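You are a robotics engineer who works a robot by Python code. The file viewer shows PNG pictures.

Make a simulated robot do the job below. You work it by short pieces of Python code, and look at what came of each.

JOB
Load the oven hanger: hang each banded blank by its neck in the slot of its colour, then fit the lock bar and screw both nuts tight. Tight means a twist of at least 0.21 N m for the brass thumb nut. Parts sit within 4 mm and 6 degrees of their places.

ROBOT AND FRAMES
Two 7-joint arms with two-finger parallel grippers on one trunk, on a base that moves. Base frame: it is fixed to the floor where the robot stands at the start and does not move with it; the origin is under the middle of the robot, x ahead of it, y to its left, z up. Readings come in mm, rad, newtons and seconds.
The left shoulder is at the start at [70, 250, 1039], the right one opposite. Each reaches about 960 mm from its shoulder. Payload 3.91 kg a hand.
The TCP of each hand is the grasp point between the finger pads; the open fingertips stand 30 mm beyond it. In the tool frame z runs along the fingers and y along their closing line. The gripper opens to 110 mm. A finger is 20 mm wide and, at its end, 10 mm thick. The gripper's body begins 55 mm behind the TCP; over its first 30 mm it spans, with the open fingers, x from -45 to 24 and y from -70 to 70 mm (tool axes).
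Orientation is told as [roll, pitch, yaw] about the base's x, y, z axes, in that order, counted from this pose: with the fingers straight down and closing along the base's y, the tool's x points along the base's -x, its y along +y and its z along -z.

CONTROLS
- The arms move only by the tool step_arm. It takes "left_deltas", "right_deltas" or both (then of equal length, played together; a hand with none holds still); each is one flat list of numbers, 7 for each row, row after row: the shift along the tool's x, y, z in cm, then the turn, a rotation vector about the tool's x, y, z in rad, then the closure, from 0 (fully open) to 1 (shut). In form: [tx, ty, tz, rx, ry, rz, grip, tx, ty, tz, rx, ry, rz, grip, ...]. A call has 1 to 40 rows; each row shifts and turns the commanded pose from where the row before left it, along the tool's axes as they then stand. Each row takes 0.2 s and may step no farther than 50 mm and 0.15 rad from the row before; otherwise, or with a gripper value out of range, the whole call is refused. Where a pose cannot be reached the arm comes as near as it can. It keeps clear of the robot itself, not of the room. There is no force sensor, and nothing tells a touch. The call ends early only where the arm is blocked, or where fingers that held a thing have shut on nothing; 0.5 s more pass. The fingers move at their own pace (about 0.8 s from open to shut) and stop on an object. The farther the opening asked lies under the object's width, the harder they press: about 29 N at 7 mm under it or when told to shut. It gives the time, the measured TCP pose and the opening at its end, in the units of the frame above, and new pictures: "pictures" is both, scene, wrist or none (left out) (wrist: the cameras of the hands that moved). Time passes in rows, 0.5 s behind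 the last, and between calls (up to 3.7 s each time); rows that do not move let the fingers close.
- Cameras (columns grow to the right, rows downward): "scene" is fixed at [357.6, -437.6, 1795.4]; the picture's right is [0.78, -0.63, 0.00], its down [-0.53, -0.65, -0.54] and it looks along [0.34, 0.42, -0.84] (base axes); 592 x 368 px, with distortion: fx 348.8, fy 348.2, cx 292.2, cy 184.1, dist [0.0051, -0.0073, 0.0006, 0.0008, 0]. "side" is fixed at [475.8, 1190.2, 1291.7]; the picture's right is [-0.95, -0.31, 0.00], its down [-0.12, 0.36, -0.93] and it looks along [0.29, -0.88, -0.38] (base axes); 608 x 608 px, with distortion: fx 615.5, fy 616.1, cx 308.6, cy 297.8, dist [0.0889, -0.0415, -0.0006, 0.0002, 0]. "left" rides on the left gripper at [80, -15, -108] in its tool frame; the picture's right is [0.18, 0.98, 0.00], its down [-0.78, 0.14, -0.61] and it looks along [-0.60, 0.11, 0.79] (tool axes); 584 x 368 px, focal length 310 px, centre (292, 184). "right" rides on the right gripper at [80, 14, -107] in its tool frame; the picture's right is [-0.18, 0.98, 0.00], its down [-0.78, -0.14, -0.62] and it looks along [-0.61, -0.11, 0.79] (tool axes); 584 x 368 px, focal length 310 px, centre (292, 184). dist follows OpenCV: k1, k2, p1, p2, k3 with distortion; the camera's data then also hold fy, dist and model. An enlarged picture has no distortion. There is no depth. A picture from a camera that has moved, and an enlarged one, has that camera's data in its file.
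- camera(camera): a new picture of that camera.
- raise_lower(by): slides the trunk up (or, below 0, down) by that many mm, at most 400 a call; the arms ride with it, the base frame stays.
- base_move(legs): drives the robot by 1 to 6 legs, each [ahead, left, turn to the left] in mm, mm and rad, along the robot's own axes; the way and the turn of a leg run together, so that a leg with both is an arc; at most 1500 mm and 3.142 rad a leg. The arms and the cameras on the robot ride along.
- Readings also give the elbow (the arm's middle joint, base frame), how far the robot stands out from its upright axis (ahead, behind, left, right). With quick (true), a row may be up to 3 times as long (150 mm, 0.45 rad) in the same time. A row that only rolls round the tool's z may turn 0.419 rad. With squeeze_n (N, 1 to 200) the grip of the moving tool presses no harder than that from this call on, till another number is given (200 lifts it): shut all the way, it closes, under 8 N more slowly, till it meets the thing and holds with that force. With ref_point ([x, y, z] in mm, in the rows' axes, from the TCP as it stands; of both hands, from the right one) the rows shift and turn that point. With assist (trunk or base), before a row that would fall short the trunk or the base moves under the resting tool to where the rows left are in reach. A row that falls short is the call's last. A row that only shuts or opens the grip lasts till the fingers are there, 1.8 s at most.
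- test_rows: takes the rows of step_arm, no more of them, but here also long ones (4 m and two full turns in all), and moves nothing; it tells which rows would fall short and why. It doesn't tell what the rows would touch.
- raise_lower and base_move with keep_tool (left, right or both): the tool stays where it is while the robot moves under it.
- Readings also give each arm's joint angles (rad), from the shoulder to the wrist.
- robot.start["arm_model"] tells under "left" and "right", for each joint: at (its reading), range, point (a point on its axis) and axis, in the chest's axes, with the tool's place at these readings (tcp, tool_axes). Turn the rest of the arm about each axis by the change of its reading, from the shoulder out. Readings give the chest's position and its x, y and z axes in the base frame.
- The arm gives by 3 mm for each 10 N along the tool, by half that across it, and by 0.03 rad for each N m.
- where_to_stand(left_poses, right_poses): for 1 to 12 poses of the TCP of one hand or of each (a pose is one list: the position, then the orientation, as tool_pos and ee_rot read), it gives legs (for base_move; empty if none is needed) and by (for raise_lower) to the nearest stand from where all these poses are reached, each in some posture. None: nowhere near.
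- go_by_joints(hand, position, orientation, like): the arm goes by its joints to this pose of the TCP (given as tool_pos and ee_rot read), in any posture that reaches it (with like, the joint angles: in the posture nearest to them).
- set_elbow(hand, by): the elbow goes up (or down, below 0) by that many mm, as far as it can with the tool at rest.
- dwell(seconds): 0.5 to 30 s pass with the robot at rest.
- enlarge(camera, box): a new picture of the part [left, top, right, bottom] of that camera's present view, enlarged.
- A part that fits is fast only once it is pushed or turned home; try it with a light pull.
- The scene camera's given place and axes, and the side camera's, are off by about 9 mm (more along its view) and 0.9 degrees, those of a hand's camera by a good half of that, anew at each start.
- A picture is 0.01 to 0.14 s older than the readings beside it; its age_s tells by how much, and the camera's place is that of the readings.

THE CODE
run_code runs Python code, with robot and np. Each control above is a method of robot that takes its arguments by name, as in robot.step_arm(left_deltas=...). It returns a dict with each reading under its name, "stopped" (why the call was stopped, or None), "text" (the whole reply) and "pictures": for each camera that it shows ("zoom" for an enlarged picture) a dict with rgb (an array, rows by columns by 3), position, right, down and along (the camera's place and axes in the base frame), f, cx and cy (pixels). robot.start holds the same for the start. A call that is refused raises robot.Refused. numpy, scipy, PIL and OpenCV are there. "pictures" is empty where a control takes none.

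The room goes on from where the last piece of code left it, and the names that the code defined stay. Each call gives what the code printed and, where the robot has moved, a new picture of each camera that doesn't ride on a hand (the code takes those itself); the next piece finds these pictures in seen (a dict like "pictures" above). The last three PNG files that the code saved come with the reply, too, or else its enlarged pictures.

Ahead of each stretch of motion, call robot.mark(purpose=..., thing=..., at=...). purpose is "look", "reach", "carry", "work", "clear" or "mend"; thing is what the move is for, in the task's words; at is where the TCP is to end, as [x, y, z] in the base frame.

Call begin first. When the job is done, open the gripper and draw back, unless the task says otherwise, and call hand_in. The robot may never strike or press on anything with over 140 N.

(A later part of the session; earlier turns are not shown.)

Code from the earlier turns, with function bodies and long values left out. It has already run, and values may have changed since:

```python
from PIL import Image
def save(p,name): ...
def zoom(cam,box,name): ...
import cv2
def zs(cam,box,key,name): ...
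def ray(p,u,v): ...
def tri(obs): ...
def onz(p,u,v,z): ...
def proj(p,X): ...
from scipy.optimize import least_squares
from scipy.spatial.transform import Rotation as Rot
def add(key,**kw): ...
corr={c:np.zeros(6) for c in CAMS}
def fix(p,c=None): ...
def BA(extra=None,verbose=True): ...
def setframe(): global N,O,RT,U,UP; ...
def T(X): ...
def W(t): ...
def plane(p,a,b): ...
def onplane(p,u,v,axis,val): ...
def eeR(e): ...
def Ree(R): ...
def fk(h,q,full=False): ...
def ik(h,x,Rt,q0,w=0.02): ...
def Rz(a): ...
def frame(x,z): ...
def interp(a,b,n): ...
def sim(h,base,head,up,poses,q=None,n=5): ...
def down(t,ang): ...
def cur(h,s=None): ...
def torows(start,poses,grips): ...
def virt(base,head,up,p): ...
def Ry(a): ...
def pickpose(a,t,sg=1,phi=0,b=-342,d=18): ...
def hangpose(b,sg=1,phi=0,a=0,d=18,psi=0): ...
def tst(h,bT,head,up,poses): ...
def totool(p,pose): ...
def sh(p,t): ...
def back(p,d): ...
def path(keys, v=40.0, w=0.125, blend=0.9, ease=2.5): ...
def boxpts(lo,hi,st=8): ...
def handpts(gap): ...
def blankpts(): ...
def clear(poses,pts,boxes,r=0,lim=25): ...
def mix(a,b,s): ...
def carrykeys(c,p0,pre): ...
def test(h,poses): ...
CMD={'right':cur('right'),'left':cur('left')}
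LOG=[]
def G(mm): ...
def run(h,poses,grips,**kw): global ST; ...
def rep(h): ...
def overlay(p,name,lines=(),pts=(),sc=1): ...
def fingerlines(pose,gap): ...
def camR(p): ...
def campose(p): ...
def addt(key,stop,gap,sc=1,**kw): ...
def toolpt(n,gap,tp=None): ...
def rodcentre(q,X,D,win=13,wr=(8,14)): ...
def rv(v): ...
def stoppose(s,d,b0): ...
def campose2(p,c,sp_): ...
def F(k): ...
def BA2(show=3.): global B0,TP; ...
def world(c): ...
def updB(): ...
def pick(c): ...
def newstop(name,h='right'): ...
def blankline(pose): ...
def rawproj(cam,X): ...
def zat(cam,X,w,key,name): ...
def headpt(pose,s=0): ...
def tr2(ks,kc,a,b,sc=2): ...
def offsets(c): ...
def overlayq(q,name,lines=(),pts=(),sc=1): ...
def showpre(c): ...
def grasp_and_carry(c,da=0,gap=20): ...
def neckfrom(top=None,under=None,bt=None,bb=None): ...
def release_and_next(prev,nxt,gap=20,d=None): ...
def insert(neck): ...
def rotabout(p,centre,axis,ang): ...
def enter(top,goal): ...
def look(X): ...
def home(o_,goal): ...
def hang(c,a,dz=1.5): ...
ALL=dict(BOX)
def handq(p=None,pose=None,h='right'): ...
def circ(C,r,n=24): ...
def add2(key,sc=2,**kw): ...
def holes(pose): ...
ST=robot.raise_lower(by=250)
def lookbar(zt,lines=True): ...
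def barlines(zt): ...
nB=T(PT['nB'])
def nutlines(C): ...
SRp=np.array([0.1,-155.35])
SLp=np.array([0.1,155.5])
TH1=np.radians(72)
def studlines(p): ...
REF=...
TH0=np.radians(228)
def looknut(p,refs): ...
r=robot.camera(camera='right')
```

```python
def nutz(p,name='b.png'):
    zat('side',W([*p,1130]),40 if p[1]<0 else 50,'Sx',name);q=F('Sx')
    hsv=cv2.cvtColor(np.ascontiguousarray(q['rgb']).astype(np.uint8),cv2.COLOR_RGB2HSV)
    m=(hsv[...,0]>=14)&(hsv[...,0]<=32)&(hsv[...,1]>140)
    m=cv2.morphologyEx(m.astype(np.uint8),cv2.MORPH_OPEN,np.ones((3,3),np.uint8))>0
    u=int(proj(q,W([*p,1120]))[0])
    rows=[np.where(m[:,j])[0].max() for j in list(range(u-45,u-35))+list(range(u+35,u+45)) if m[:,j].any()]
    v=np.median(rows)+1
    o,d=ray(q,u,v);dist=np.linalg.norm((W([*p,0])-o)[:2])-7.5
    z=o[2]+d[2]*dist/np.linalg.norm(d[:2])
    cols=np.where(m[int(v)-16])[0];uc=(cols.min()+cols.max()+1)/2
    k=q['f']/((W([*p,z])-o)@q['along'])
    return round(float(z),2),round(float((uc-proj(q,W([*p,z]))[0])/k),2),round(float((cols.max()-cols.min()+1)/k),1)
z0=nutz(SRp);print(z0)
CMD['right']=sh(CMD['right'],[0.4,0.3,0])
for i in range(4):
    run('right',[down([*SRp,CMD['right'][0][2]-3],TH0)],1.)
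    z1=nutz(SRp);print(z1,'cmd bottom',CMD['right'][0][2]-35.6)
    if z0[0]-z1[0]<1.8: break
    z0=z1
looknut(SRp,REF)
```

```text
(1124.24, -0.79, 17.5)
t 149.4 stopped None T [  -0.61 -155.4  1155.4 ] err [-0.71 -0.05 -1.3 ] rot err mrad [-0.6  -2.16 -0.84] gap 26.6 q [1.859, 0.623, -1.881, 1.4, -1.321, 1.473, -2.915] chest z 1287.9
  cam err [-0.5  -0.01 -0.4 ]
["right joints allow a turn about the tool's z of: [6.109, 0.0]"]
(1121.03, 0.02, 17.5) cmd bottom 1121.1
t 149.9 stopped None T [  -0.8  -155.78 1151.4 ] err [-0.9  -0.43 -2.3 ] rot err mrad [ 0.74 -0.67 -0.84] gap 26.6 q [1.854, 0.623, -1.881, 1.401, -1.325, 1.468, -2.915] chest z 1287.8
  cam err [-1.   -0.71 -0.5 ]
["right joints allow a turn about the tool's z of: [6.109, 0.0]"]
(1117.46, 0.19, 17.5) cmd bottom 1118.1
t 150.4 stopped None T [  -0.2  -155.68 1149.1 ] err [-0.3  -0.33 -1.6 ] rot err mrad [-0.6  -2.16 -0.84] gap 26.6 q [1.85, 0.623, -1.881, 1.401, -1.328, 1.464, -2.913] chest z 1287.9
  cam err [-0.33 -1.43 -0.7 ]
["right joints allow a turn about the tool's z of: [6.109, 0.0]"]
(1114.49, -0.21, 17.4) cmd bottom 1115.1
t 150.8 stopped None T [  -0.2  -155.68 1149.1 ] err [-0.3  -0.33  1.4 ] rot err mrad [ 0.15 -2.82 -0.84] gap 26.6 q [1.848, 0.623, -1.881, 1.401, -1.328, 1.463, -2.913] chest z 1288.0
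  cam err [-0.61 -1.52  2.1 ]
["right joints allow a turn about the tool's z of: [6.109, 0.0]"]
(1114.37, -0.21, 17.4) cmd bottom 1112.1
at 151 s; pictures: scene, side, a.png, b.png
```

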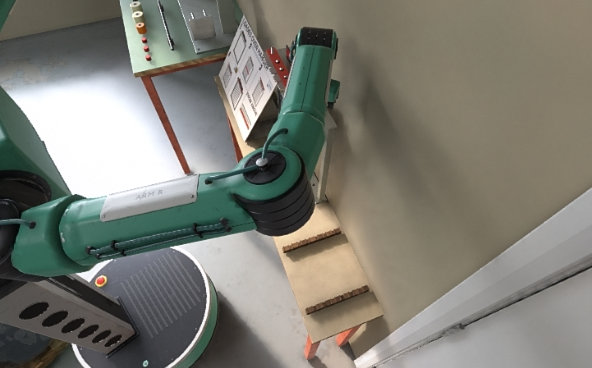

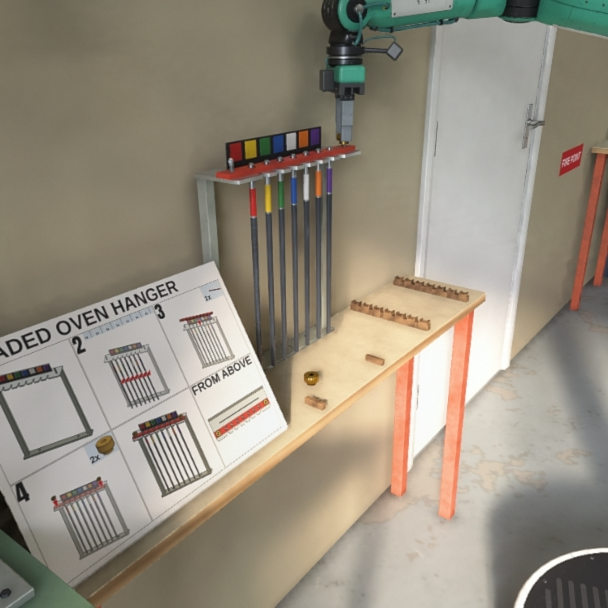

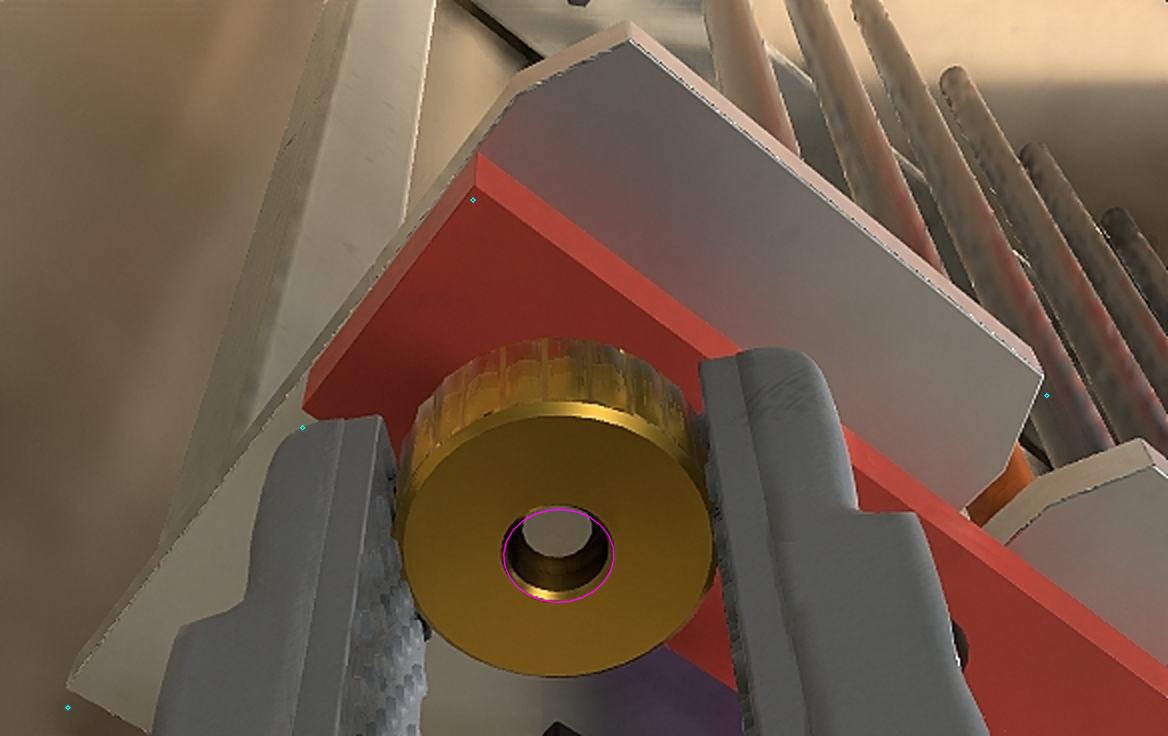

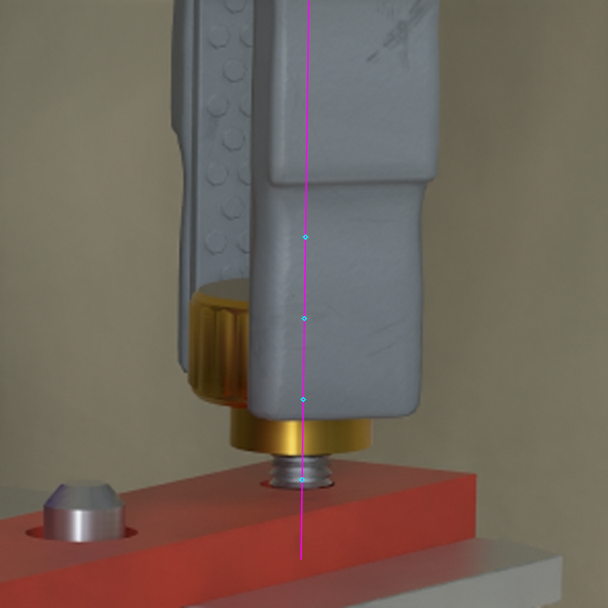

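```python
_tr=torows
def torows(start,poses,grips): return [0.0 if abs(v)<1e-7 else v for v in _tr(start,poses,grips)]
FR_=np.cumsum([.08,.13,.15,.15,.15,.15,.12,.07])
def roll(p,z,a,b): return [down([*p,z],a+(b-a)*f) for f in FR_]
z=CMD['right'][0][2]
P=roll(SRp,z,TH0,TH1);print(clear(P,handpts(34),{k:v for k,v in ALL.items() if k!='sR'}),test('right',P))
run('right',P,1.)
print(nutz(SRp));looknut(SRp,REF)
zat('side',W([*SRp,1230]),160,'Sy','c.png');
```

```text
{'wall': (8.2, 7), 'plate': (16.0, 7), 'bar': (8.2, 7), 'purple': (12.9, 1), 'board': (9.2, 3)} every row is in reach
t 152.9 stopped None T [  -1.3  -155.53 1148.  ] err [-1.4  -0.18  0.3 ] rot err mrad [-3.8   1.24 -3.12] gap 26.6 q [1.977, 0.572, -2.107, 1.398, -1.178, 1.346, -0.23] chest z 1287.9
  cam err [-0.2  -1.95  1.9 ]
["right joints allow a turn about the tool's z of: [3.316, -2.793]"]
(1113.87, -0.2, 17.4)
Traceback (most recent call last):
  File "code74", line 10, in <module>
    zat('side',W([*SRp,1230]),160,'Sy','c.png');
    ~~~^^^^^^^^^^^^^^^^^^^^^^^^^^^^^^^^^^^^^^^^
  File "code27", line 10, in zat
    return zs(cam,[int(u-w/2),int(v-h/2),int(u+w/2),int(v+h/2)],key,name)
  File "code5", line 5, in zs
    p=zoom(cam,box,name); Z[key]=p; p['cam']=cam
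  File "code1", line 10, in zoom
    r=robot.enlarge(camera=cam,box=box)
Refused: -1 is not a number from 0 to 608
at 153 s; pictures: scene, side, a.png, b.png
```

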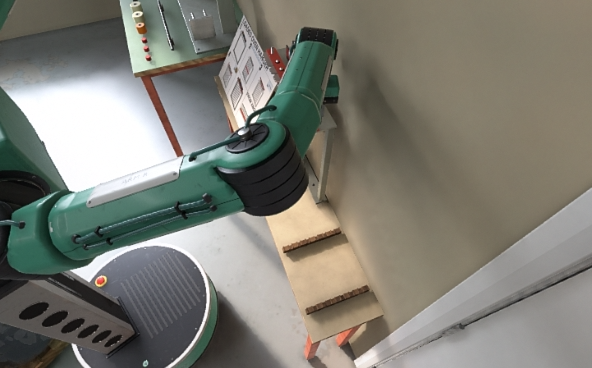

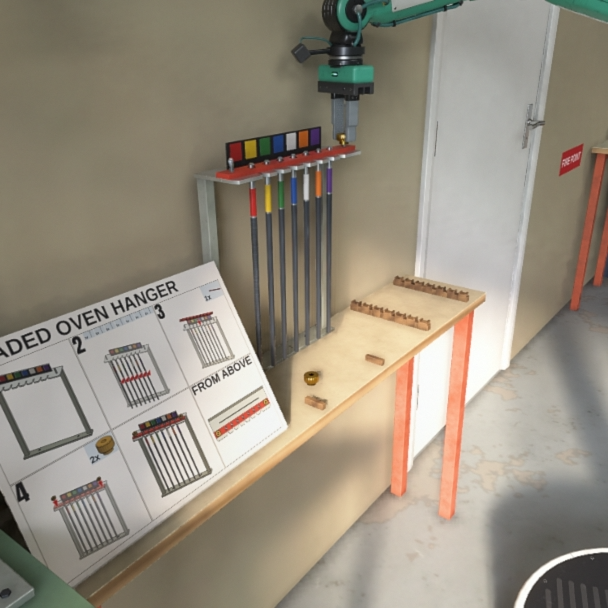

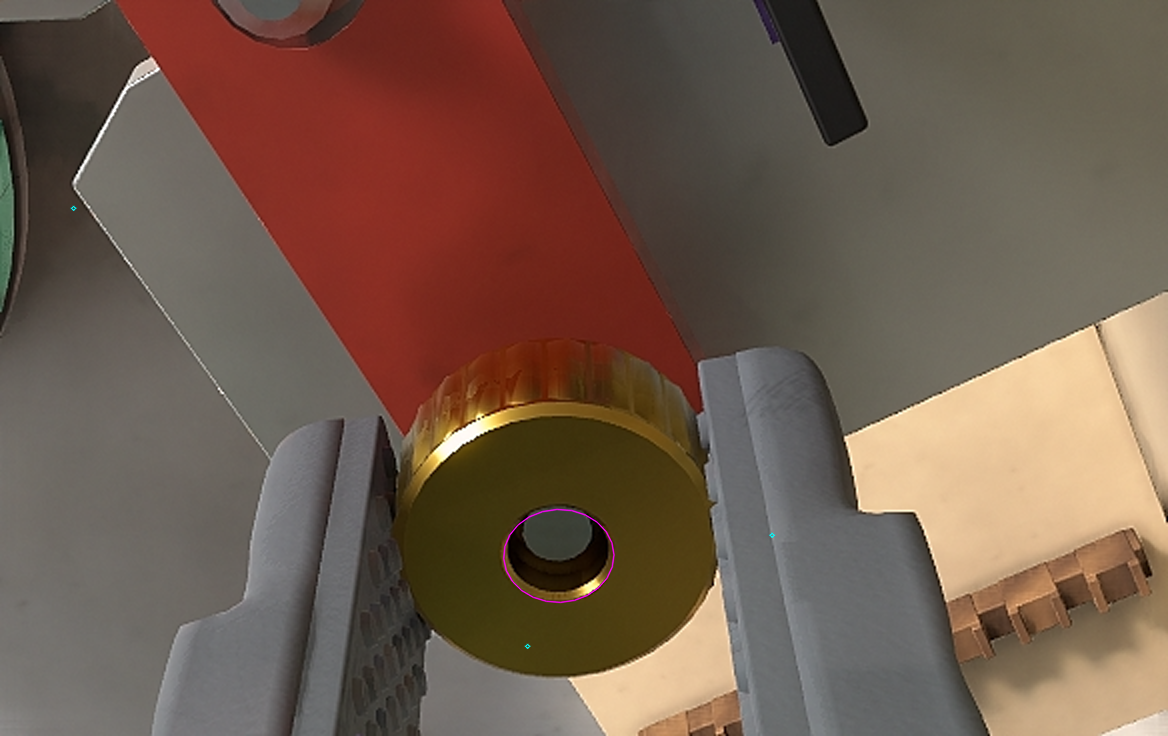

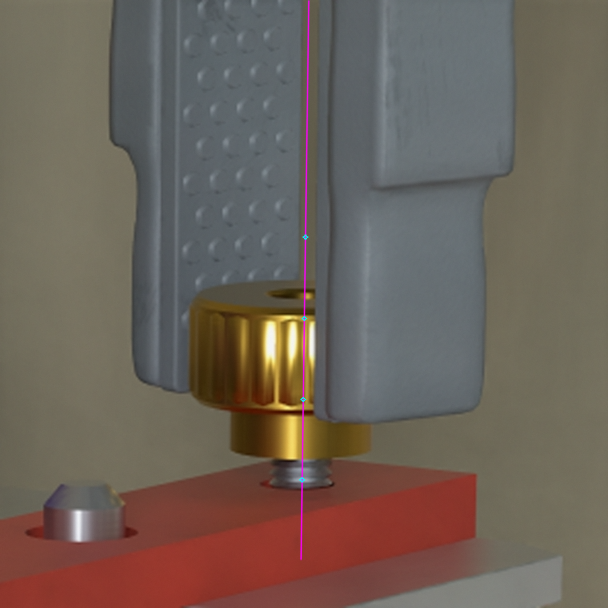

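```python
def stroke(p,up=0.,a=None,b=None):
    a=TH0 if a is None else a;b=TH1 if b is None else b
    x,R=CMD['right'];v=RT.T@R[:,0];th=np.arctan2(v[1],v[0])%(2*np.pi);z=x[2]+up
    pre=[down([*p,z],th)]*(2 if up else 1)
    z2=z-1.25*(a-b)/2/np.pi
    P=pre+roll(p,z,th,a)+[down([*p,z],a),down([*p,z2],a-.1)]+roll(p,z2,a-.1,b)
    g=[1.]*(len(pre)-1)+[G(34)]*9+[1.]*10
    tx=test('right',P);assert tx.startswith('every'),tx
    run('right',P,g);assert not ST['stopped']
zp=1113.87
for i in range(7):
    stroke(SRp,1.5 if i==0 else 0);m=nutz(SRp);print('>>>',m,round(zp-m[0],2))
    if not .3<zp-m[0]<.8: break
    zp=m[0]
looknut(SRp,REF)
```

```text
t 157.8 stopped None T [  -1.74 -156.42 1147.5 ] err [-1.84 -1.07 -1.16] rot err mrad [-5.68 -1.31  0.88] gap 26.5 q [1.981, 0.574, -2.112, 1.403, -1.178, 1.342, -0.232] chest z 1287.6
  cam err [ 0.23 -0.43 -1.56]
["right joints allow a turn about the tool's z of: [3.316, -2.793]"]
>>> (1113.31, -0.19, 17.4) 0.56
t 162.8 stopped None T [  -1.62 -156.16 1147.2 ] err [-1.72 -0.81 -0.92] rot err mrad [-4.73 -1.62 -0.12] gap 26.5 q [1.983, 0.571, -2.119, 1.401, -1.173, 1.337, -0.232] chest z 1288.1
  cam err [ 0.48 -0.24 -1.32]
["right joints allow a turn about the tool's z of: [3.316, -2.793]"]
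>>> (1112.76, -0.18, 17.4) 0.55
t 167.8 stopped None T [  -0.13 -155.55 1145.6 ] err [-0.23 -0.2  -1.97] rot err mrad [-2.52 -1.28 -0.12] gap 26.5 q [1.974, 0.574, -2.103, 1.4, -1.183, 1.344, -0.23] chest z 1289.2
  cam err [0.54 0.21 0.43]
["right joints allow a turn about the tool's z of: [3.316, -2.793]"]
>>> (1112.14, -0.18, 17.4) 0.62
t 172.9 stopped None T [  -0.26 -155.49 1145.1 ] err [-0.36 -0.14 -1.93] rot err mrad [ 0.02 -3.16 -2.13] gap 26.8 q [1.969, 0.579, -2.094, 1.405, -1.194, 1.346, -0.223] chest z 1287.7
  cam err [-0.5   0.17 -0.03]
["right joints allow a turn about the tool's z of: [3.316, -2.793]"]
>>> (1111.58, -0.17, 17.4) 0.56
t 177.9 stopped None T [  -1.37 -155.66 1145.8 ] err [-1.47 -0.31 -0.69] rot err mrad [-1.59  1.57 -6.13] gap 26.8 q [1.969, 0.576, -2.1, 1.398, -1.185, 1.344, -0.225] chest z 1288.1
  cam err [-0.37 -0.84  0.01]
["right joints allow a turn about the tool's z of: [3.316, -2.793]"]
>>> (1111.08, -0.22, 17.5) 0.5
t 182.7 stopped None T [  -1.34 -155.43 1146.  ] err [-1.44 -0.08  0.05] rot err mrad [-0.31 -0.95 -2.12] gap 26.8 q [1.967, 0.579, -2.093, 1.403, -1.192, 1.346, -0.225] chest z 1289.0
  cam err [ 1.06 -0.99  0.95]
["right joints allow a turn about the tool's z of: [3.316, -2.793]"]
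>>> (1110.46, -0.15, 17.7) 0.62
t 187.7 stopped None T [  -1.24 -155.09 1146.1 ] err [-1.34  0.26  0.69] rot err mrad [-2.21 -0.33 -4.12] gap 26.7 q [1.965, 0.576, -2.094, 1.4, -1.192, 1.346, -0.223] chest z 1288.0
  cam err [ 1.25 -0.61  1.39]
["right joints allow a turn about the tool's z of: [3.316, -2.793]"]
>>> (1110.09, -0.15, 17.7) 0.37
at 188 s; pictures: scene, side, a.png, b.png
```

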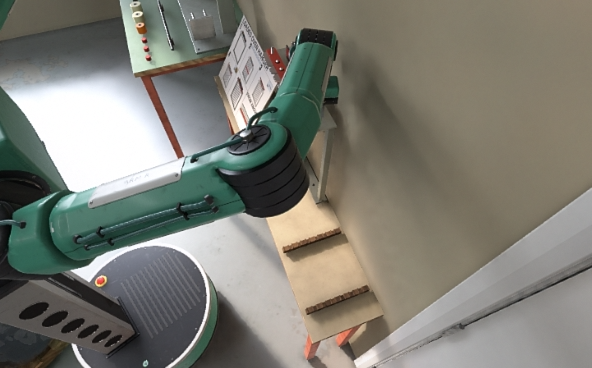

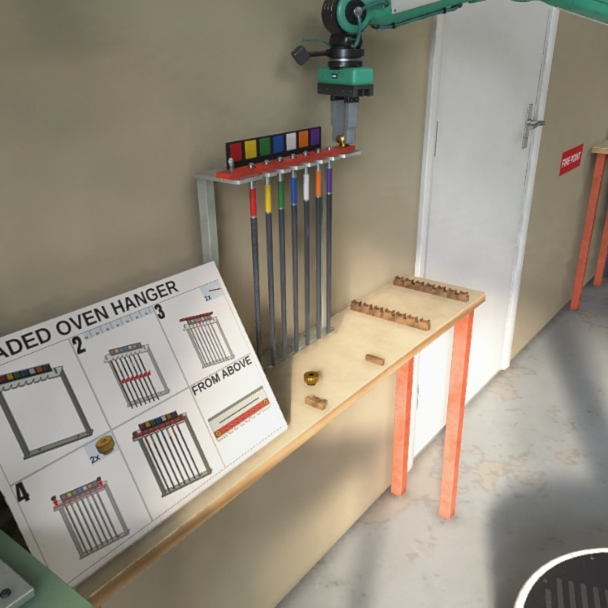

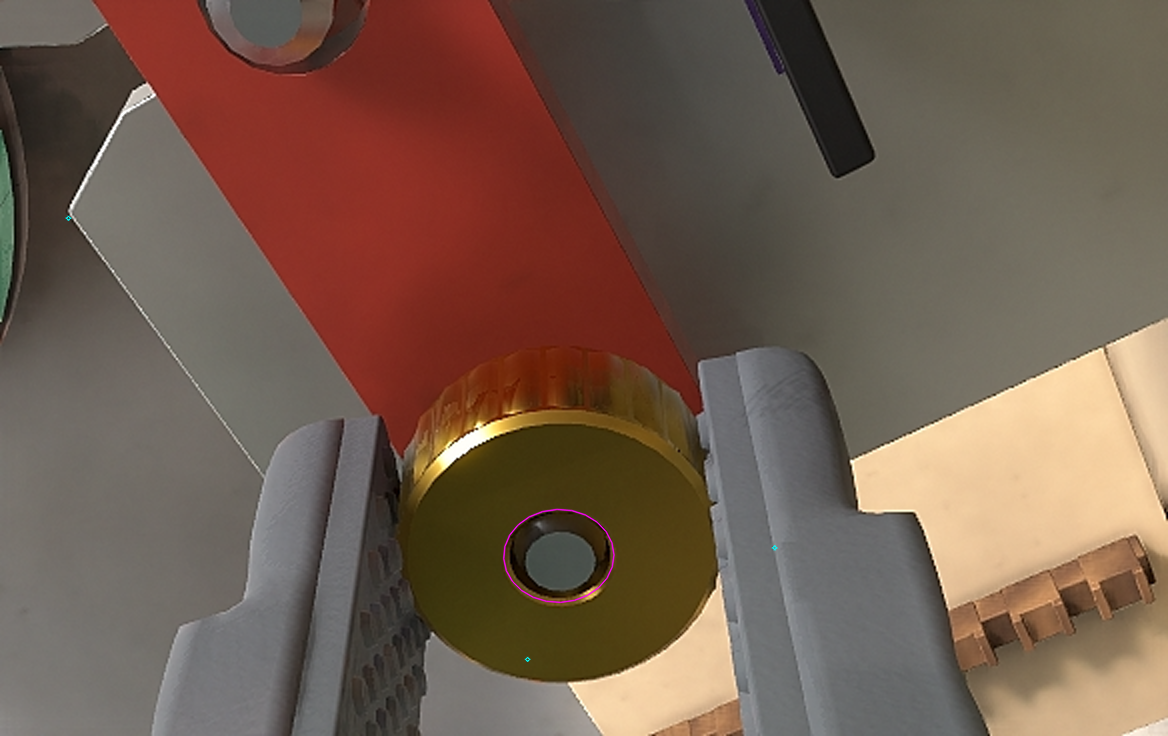

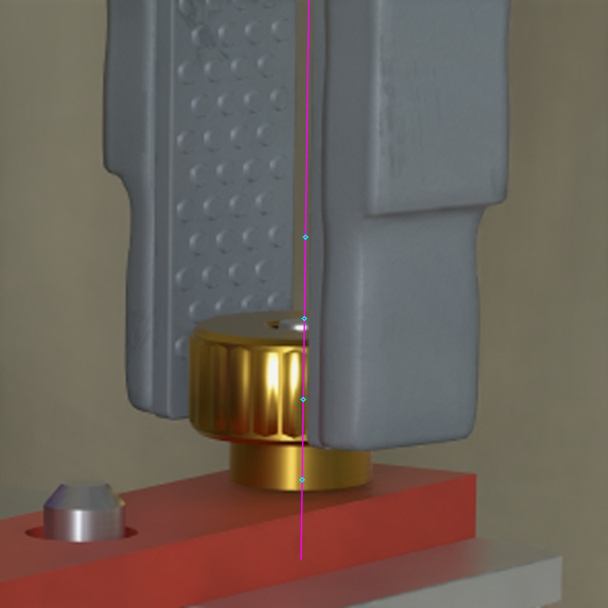

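```python
def lag():
    h,c_,m,p=LOG[-1];p=dict(p,cam=h)
    return [round(1000*float(Rot.from_matrix(R@c_[1].T).as_rotvec()[2]),1) for R in (m[1],campose(p)[1])]
for L in LOG[-8:]:
    print([round(1000*float(Rot.from_matrix(R@L[1][1].T).as_rotvec()[2]),1) for R in (L[2][1],campose(dict(L[3],cam='right'))[1])],end=' ')
ref8=ST['pictures']['right']
stroke(SRp,-0.5);print(nutz(SRp),lag());looknut(SRp,REF)
```

```text
[-3.1, -0.6] [0.9, 0.8] [-0.1, -0.8] [-0.1, -0.5] [-2.1, -0.1] [-6.1, -4.2] [-2.1, 1.0] [-4.1, -1.8] t 192.9 stopped None T [  -0.08 -154.79 1144.  ] err [-0.18  0.56 -0.37] rot err mrad [-2.21 -0.34  1.88] gap 27.2 q [1.963, 0.579, -2.089, 1.401, -1.194, 1.349, -0.23] chest z 1287.5
  cam err [0.7  0.37 1.13]
["right joints allow a turn about the tool's z of: [3.316, -2.793]"]
(1109.59, -0.2, 17.3) [1.9, 2.7]
at 193 s; pictures: scene, side, a.png, b.png
```

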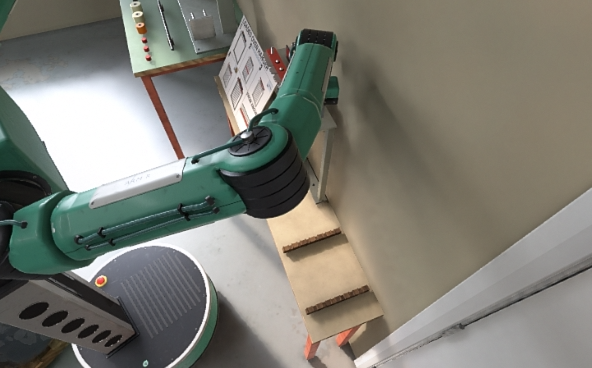

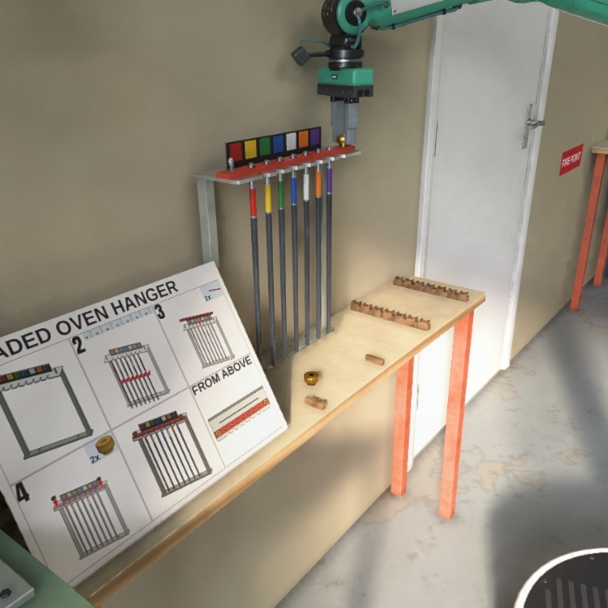

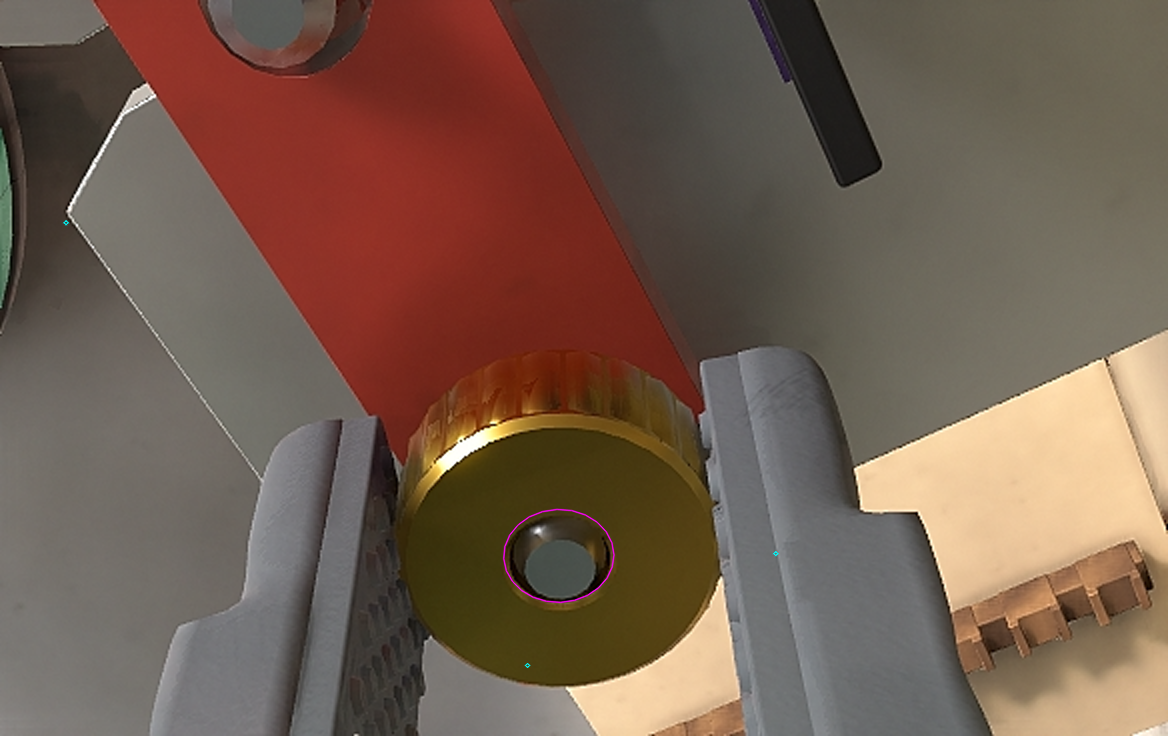

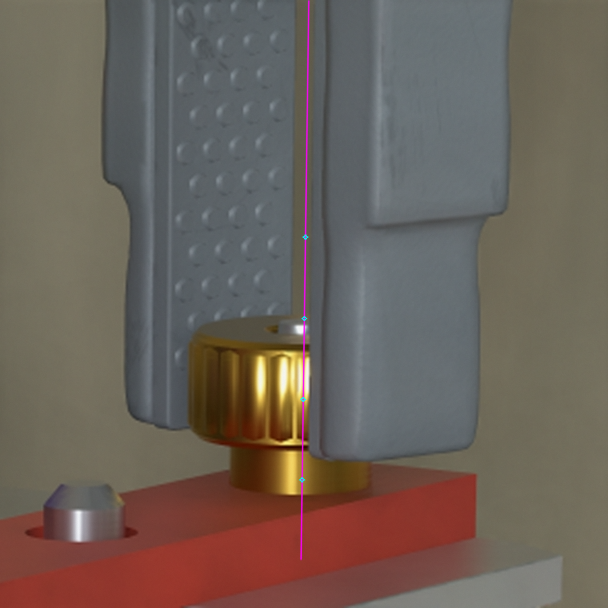

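```python
def theta():
    v=RT.T@CMD['right'][1][:,0];return np.arctan2(v[1],v[0])%(2*np.pi)
def regrip(p,a=None):
    a=TH0 if a is None else a;z=CMD['right'][0][2];th=theta()
    run('right',[down([*p,z],th)]+roll(p,z,th,a)+[down([*p,z],a)],[G(34)]*9+[1.])
CROPS=[]
def crop(p):
    a=robot.enlarge(camera='right',box=[262,105,336,185])['pictures']['zoom']['rgb']
    u,v=rawproj('side',W([*p,1120]));b=robot.enlarge(camera='side',box=[int(u-13),int(v-13),int(u+13),int(v+13)])['pictures']['zoom']['rgb']
    CROPS.append(np.vstack([a[:,108:476],cv2.resize(np.ascontiguousarray(b).astype(np.uint8),(368,368))]))
def sheet(n=4): Image.fromarray(np.hstack(CROPS[-n:]).astype(np.uint8)).save('a.png')
def turn(p,deg):
    z=CMD['right'][0][2];th=theta();assert th-np.radians(deg)>=TH1-1e-3
    n=int(np.ceil(deg/11));run('right',[down([*p,z],th-np.radians(deg)*(i+1)/n) for i in range(n)],1.)
    print('>>> theta',round(np.degrees(theta())),'lag',lag());crop(p)
regrip(SRp);print('>>> lag',lag());crop(SRp)
for i in range(3):
    turn(SRp,20)
    if np.mean(lag())>14: break
sheet(len(CROPS))
```

```text
t 195.8 stopped None T [  -0.9  -155.18 1143.7 ] err [-1.    0.17 -0.67] rot err mrad [-2.36 -8.63  4.15] gap 26.6 q [1.829, 0.63, -1.861, 1.412, -1.354, 1.47, -2.908] chest z 1287.5
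  cam err [-1.56 -1.22  0.83]
["right joints allow a turn about the tool's z of: [6.109, 0.0]"]
>>> lag [4.1, 7.8]
t 196.6 stopped None T [  -0.99 -154.89 1143.6 ] err [-1.09  0.46 -0.77] rot err mrad [-5.71 -4.17  0.22] gap 26.6 q [1.845, 0.621, -1.89, 1.405, -1.335, 1.456, -2.559] chest z 1289.4
  cam err [-2.33  1.01 -0.17]
["right joints allow a turn about the tool's z of: [5.76, -0.349]"]
>>> theta 208 lag [0.2, 0.3]
t 197.5 stopped None T [  -1.06 -154.7  1143.6 ] err [-1.16  0.65 -0.77] rot err mrad [-3.4  -4.52  3.29] gap 26.7 q [1.866, 0.616, -1.923, 1.403, -1.311, 1.438, -2.222] chest z 1287.7
  cam err [-1.43 -0.69  0.13]
["right joints allow a turn about the tool's z of: [5.411, -0.698]"]
>>> theta 188 lag [3.3, 4.6]
t 198.2 stopped None T [  -0.73 -155.65 1143.4 ] err [-0.83 -0.3  -0.97] rot err mrad [-2.58 -2.52  3.36] gap 26.9 q [1.873, 0.613, -1.936, 1.401, -1.3, 1.431, -1.874] chest z 1287.1
  cam err [ 0.13 -0.5  -0.67]
["right joints allow a turn about the tool's z of: [5.061, -1.047]"]
>>> theta 168 lag [3.4, 3.8]
at 198 s; pictures: scene, side, a.png
```

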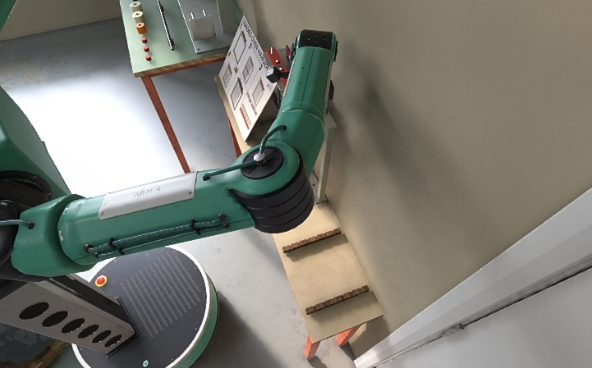

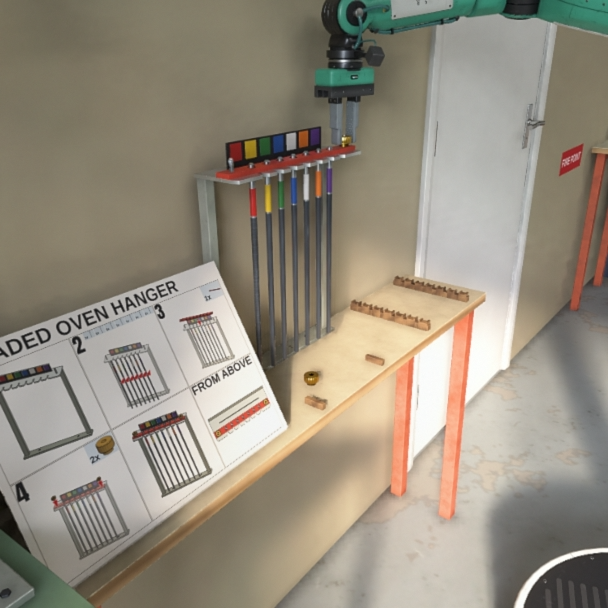

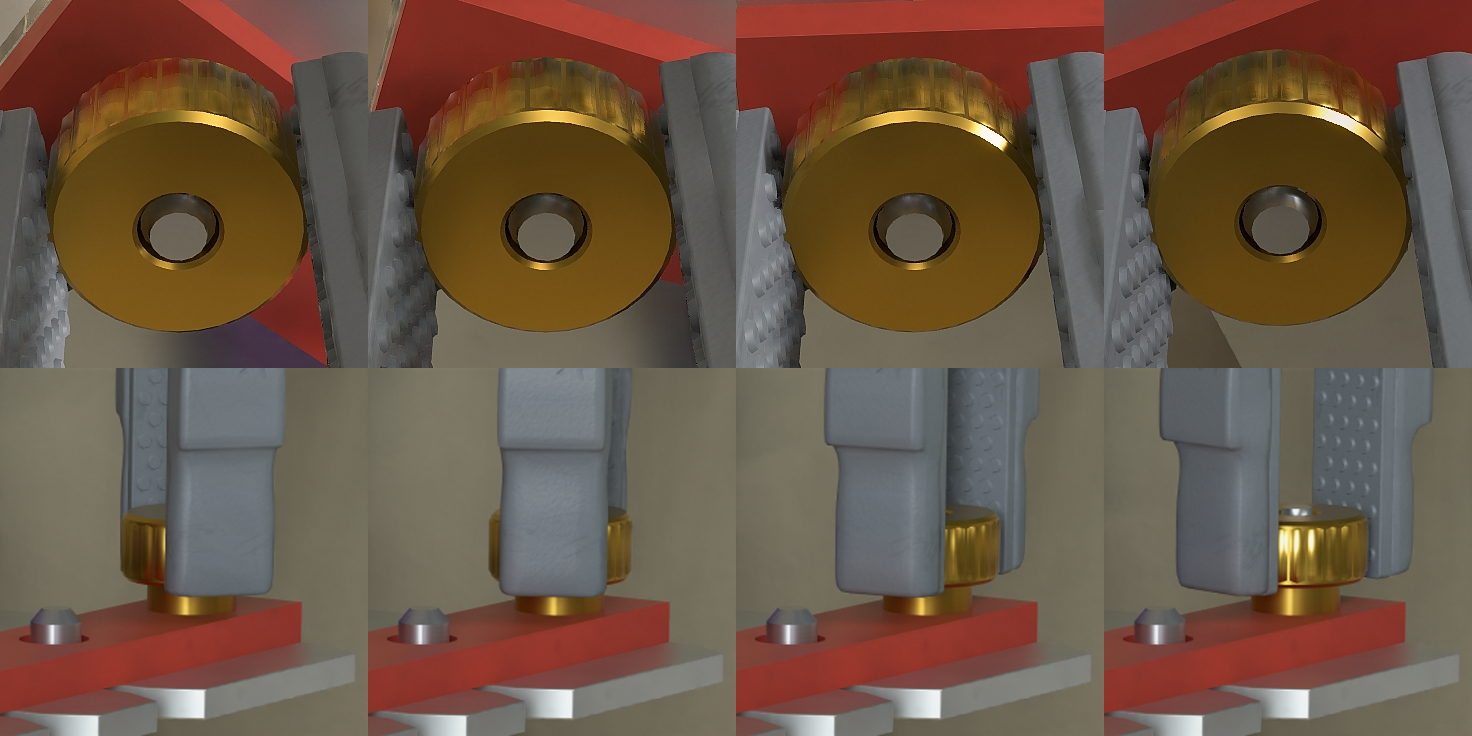

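```python
def sidecrop(p,w=11):
    u,v=rawproj('side',W([*p,1120]));return np.asarray(robot.enlarge(camera='side',box=[int(u-w),int(v-w),int(u+w),int(v+w)])['pictures']['zoom']['rgb']).astype(np.uint8)
s0=sidecrop(SRp);print(nutz(SRp,'x.png'))
turn(SRp,22)
s1=sidecrop(SRp);print(nutz(SRp,'x.png'))
sheet(3);Image.fromarray(np.vstack([s0[150:480],s1[150:480]])).save('b.png')
```

```text
(1109.53, -0.14, 17.4)
t 199.0 stopped None T [  -0.89 -155.81 1143.6 ] err [-0.99 -0.46 -0.77] rot err mrad [-0.56 -0.83  3.33] gap 27.0 q [1.894, 0.609, -1.97, 1.405, -1.278, 1.41, -1.496] chest z 1289.5
  cam err [ 1.3  -1.32  0.23]
["right joints allow a turn about the tool's z of: [4.712, -1.396]"]
>>> theta 146 lag [3.3, 3.5]
(1109.72, -0.21, 17.5)
at 199 s; pictures: scene, side, x.png, a.png, b.png
```

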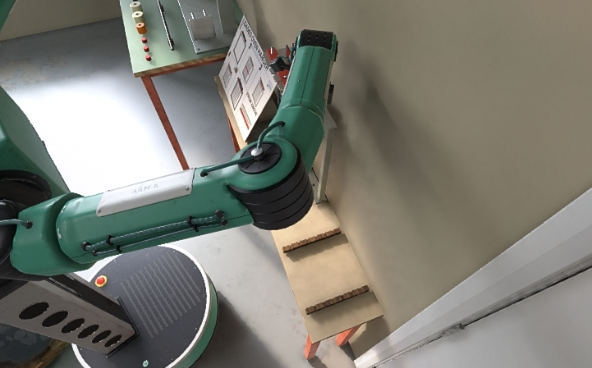

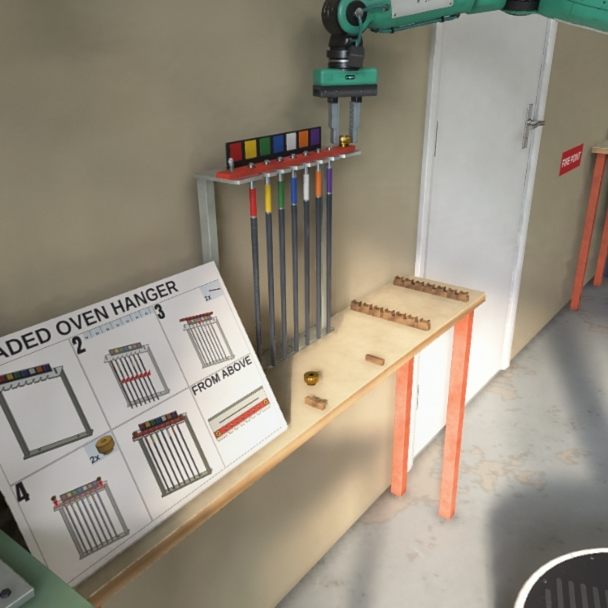

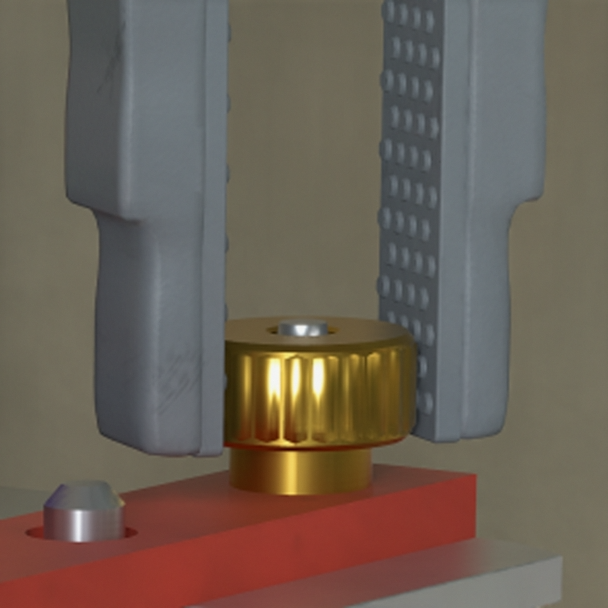

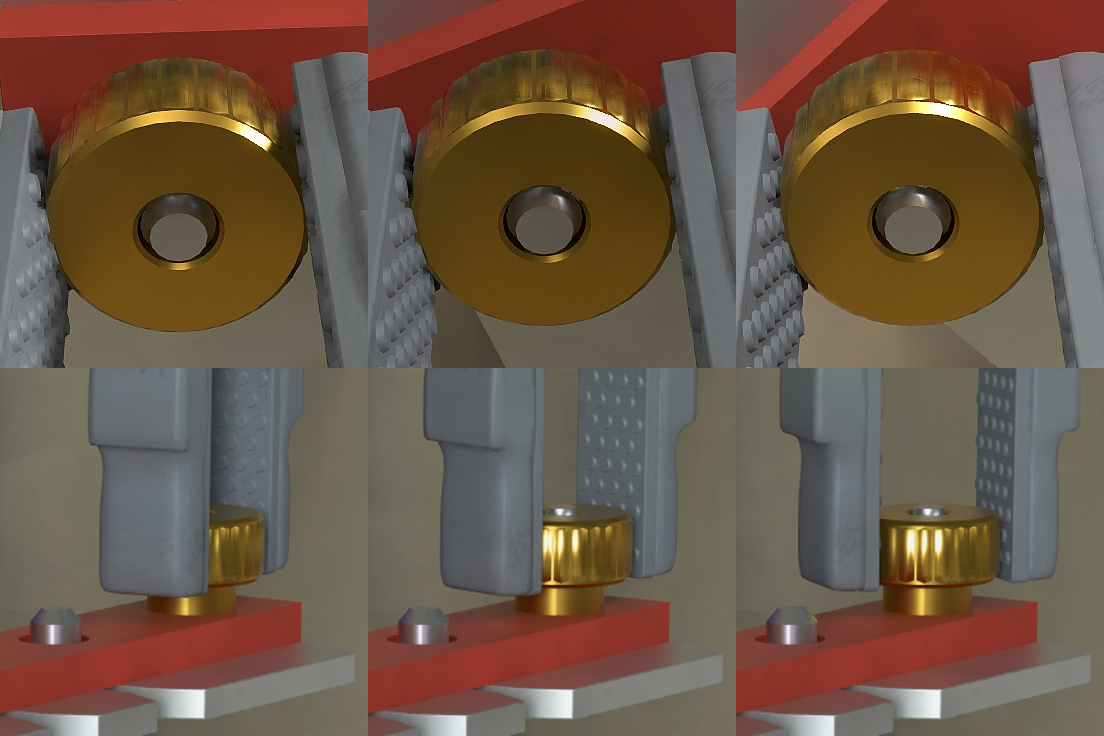

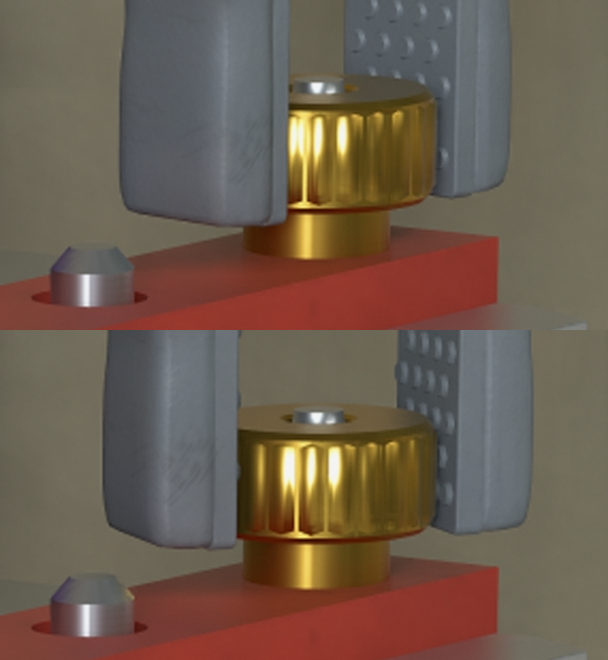

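```python
turn(SRp,9)
s2=sidecrop(SRp)
sheet(3);Image.fromarray(np.vstack([s0[200:430],s1[200:430],s2[200:430]])).save('b.png')
```

```text
t 199.5 stopped None T [  -1.02 -155.75 1143.6 ] err [-1.12 -0.4  -0.77] rot err mrad [0.68 0.73 8.41] gap 26.7 q [1.895, 0.609, -1.976, 1.403, -1.272, 1.408, -1.349] chest z 1289.6
  cam err [-0.56 -1.02  0.43]
["right joints allow a turn about the tool's z of: [4.538, -1.571]"]
>>> theta 137 lag [8.4, 12.8]
at 199 s; pictures: scene, side, a.png, b.png
```

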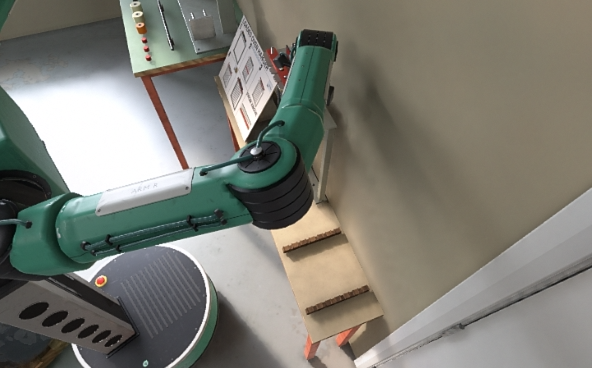

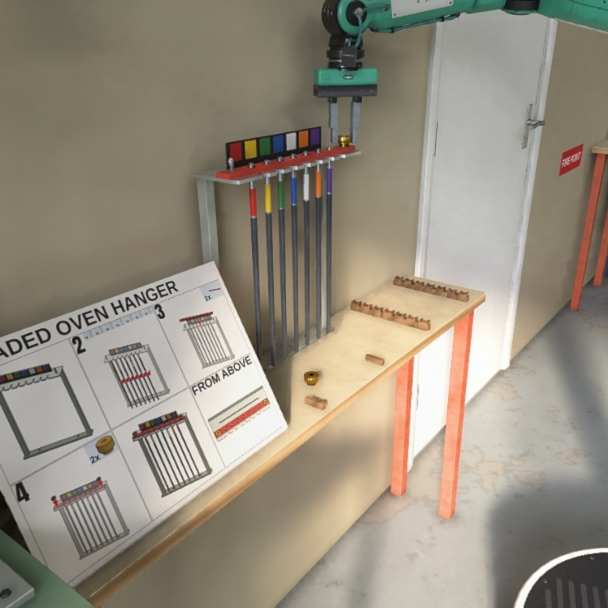

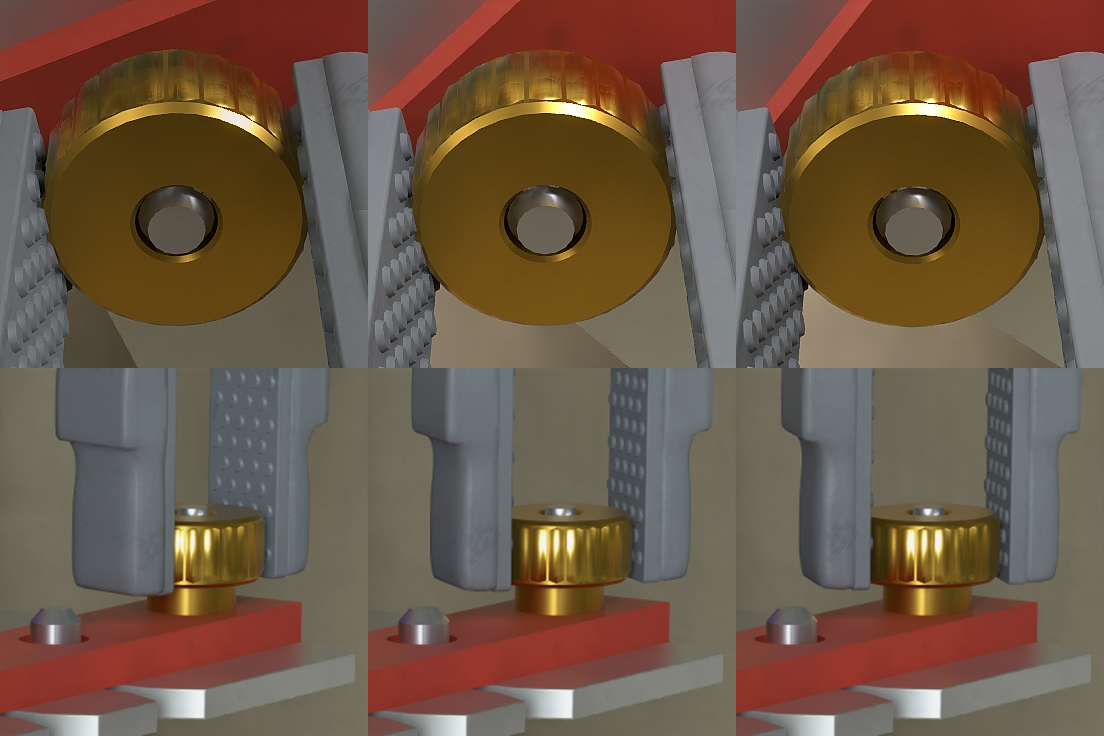

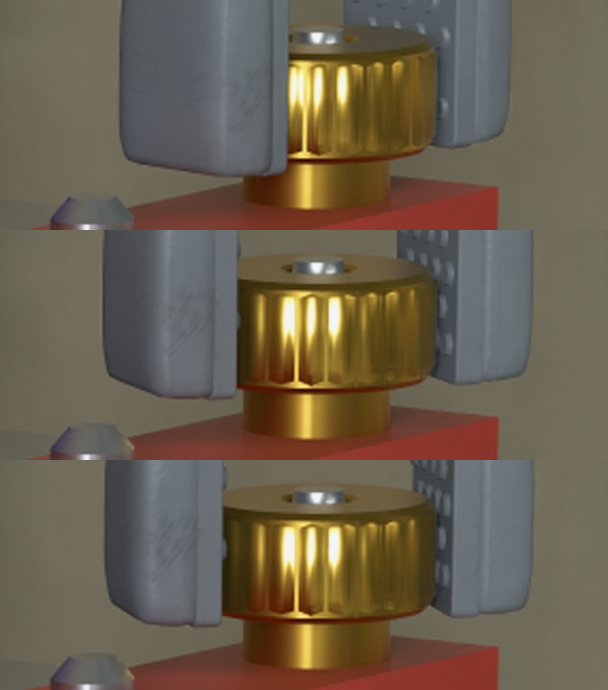

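```python
before=robot.camera(camera='right')['pictures']['right'];before['cam']='right'
s=CMD['right']
robot.mark(purpose='clear',thing='brass thumb nut',at=W([-85,-150,1180]).tolist())
run('right',[s],G(34));after=ST['pictures']['right'];print(lag())
def springback(before,after):
    g=[cv2.cvtColor(np.ascontiguousarray(p['rgb']).astype(np.uint8),cv2.COLOR_RGB2GRAY) for p in(before,after)]
    m=np.zeros_like(g[0]);m[8:195,8:-8]=255;m[100:,190:400]=0
    a=cv2.goodFeaturesToTrack(g[0],120,.02,8,mask=m);b,ok,e=cv2.calcOpticalFlowPyrLK(g[0],g[1],a,None,winSize=(15,15))
    q=handq(before);A=np.array([ray(q,*v)[1] for v in a[ok[:,0]>0,0]]);B=np.array([ray(q,*v)[1] for v in b[ok[:,0]>0,0]])
    r=least_squares(lambda w:((B@rv(w).T-A)*1000).ravel(),np.zeros(3),loss='soft_l1',f_scale=.5)
    return len(A),1000*RT.T@r.x,np.median(np.abs(r.fun))
print('spring-back mrad',springback(before,after))
C=np.array([101.8,248.2,0])
def vt(ps,psi): return [(C+Rz(-psi)@(x-C),Rz(-psi)@R) for x,R in ps]
for psi in (0,0.15,0.22,0.3):
    for th in (226,232):
        print(psi,th,test('right',vt([down([nB[0],nB[1],737],np.pi),down([-105,100,1120],np.radians(205)),down([*SLp,1200],np.radians(th)),down([*SLp,1144],np.radians(th)),down([*SLp,1144],np.radians(150)),down([*SLp,1144],TH1)],psi))[:150])
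```

```text
t 200.0 stopped None T [  -1.17 -155.91 1143.7 ] err [-1.27 -0.56 -0.67] rot err mrad [-4.04 -5.8  -0.59] gap 33.5 q [1.899, 0.607, -1.979, 1.408, -1.278, 1.405, -1.335] chest z 1289.5
  cam err [-0.28  0.03 -0.17]
["right joints allow a turn about the tool's z of: [4.538, -1.571]"]
[-0.6, 2.6]
spring-back mrad (72, array([-1.36, -4.35, -6.21]), np.float64(0.7532691077367648))
0 226 right hand would fall short: row 3, 4, 5, 6 (row 3: joint 7 at its end (1 is at the shoulder); short by 24.0 mm and 0.052 rad; no clear posture reache
0 232 right hand would fall short: row 3, 4, 5, 6 (row 3: joint 7 at its end (1 is at the shoulder); short by 30.0 mm and 0.105 rad; no clear posture reache
0.15 226 every row is in reach
0.15 232 every row is in reach
0.22 226 every row is in reach
0.22 232 every row is in reach
0.3 226 every row is in reach
0.3 232 every row is in reach
at 200 s; pictures: scene, side
```

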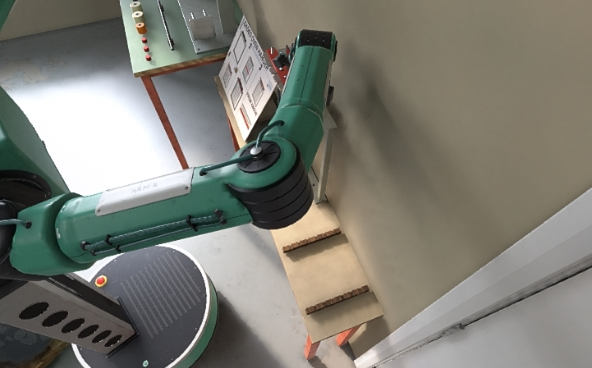

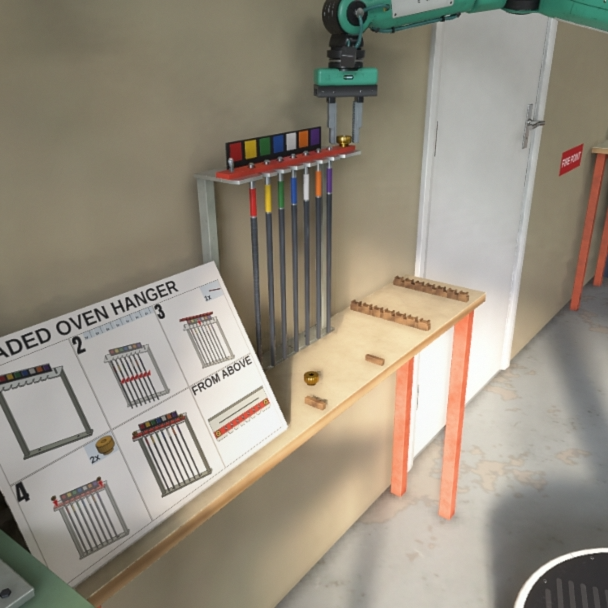

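```python
def cast(o,d):
    o=T(o);d=RT.T@d;best=-o[2]/d[2]
    for n,(lo,hi) in ALL.items():
        with np.errstate(divide='ignore'): t=(np.array([lo,hi])-o)/d
        a,b=t.min(0).max(),t.max(0).min()
        if 0<a<b: best=min(best,a)
    return best
def springback(before,after,pose):
    g=[cv2.cvtColor(np.ascontiguousarray(p['rgb']).astype(np.uint8),cv2.COLOR_RGB2GRAY) for p in(before,after)]
    m=np.zeros_like(g[0]);m[8:195,8:-8]=255;m[100:,190:400]=0
    a=cv2.goodFeaturesToTrack(g[0],150,.02,7,mask=m);b,ok,e=cv2.calcOpticalFlowPyrLK(g[0],g[1],a,None,winSize=(11,11),maxLevel=1)
    q=handq(before,pose);a=a[ok[:,0]>0,0];b=b[ok[:,0]>0,0]
    X=np.array([o+d*cast(o,d) for o,d in (ray(q,*v) for v in a)])
    def res(w):
        o,R=campose2(before,corr['right'],(pose[0]+w[:3],rv(w[3:]/1000)@pose[1]));d=(X-o)@R
        return (np.c_[q['cx']+q['f']*d[:,0]/d[:,2],q['cy']+q['f']*d[:,1]/d[:,2]]-b).ravel()
    r=least_squares(res,np.zeros(6),loss='cauchy',f_scale=.3,diff_step=1e-3)
    return len(a),RT.T@r.x[:3],RT.T@r.x[3:],np.median(np.abs(r.fun))
print(springback(before,after,CMD['right']))
qa=[1.895,0.609,-1.976,1.403,-1.272,1.408,-1.349];qb=ST['right_joint angles']
print(1000*Rot.from_matrix(fk('right',qb)[1]@fk('right',qa)[1].T).as_rotvec())
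```

```text
(82, array([-0.  , -0.26, -0.16]), array([ -3.51,  -6.82, -10.28]), np.float64(0.2355771982408612))
[-5.74 -6.85 -7.22]
at 200 s; pictures: none, as the robot has not moved
```

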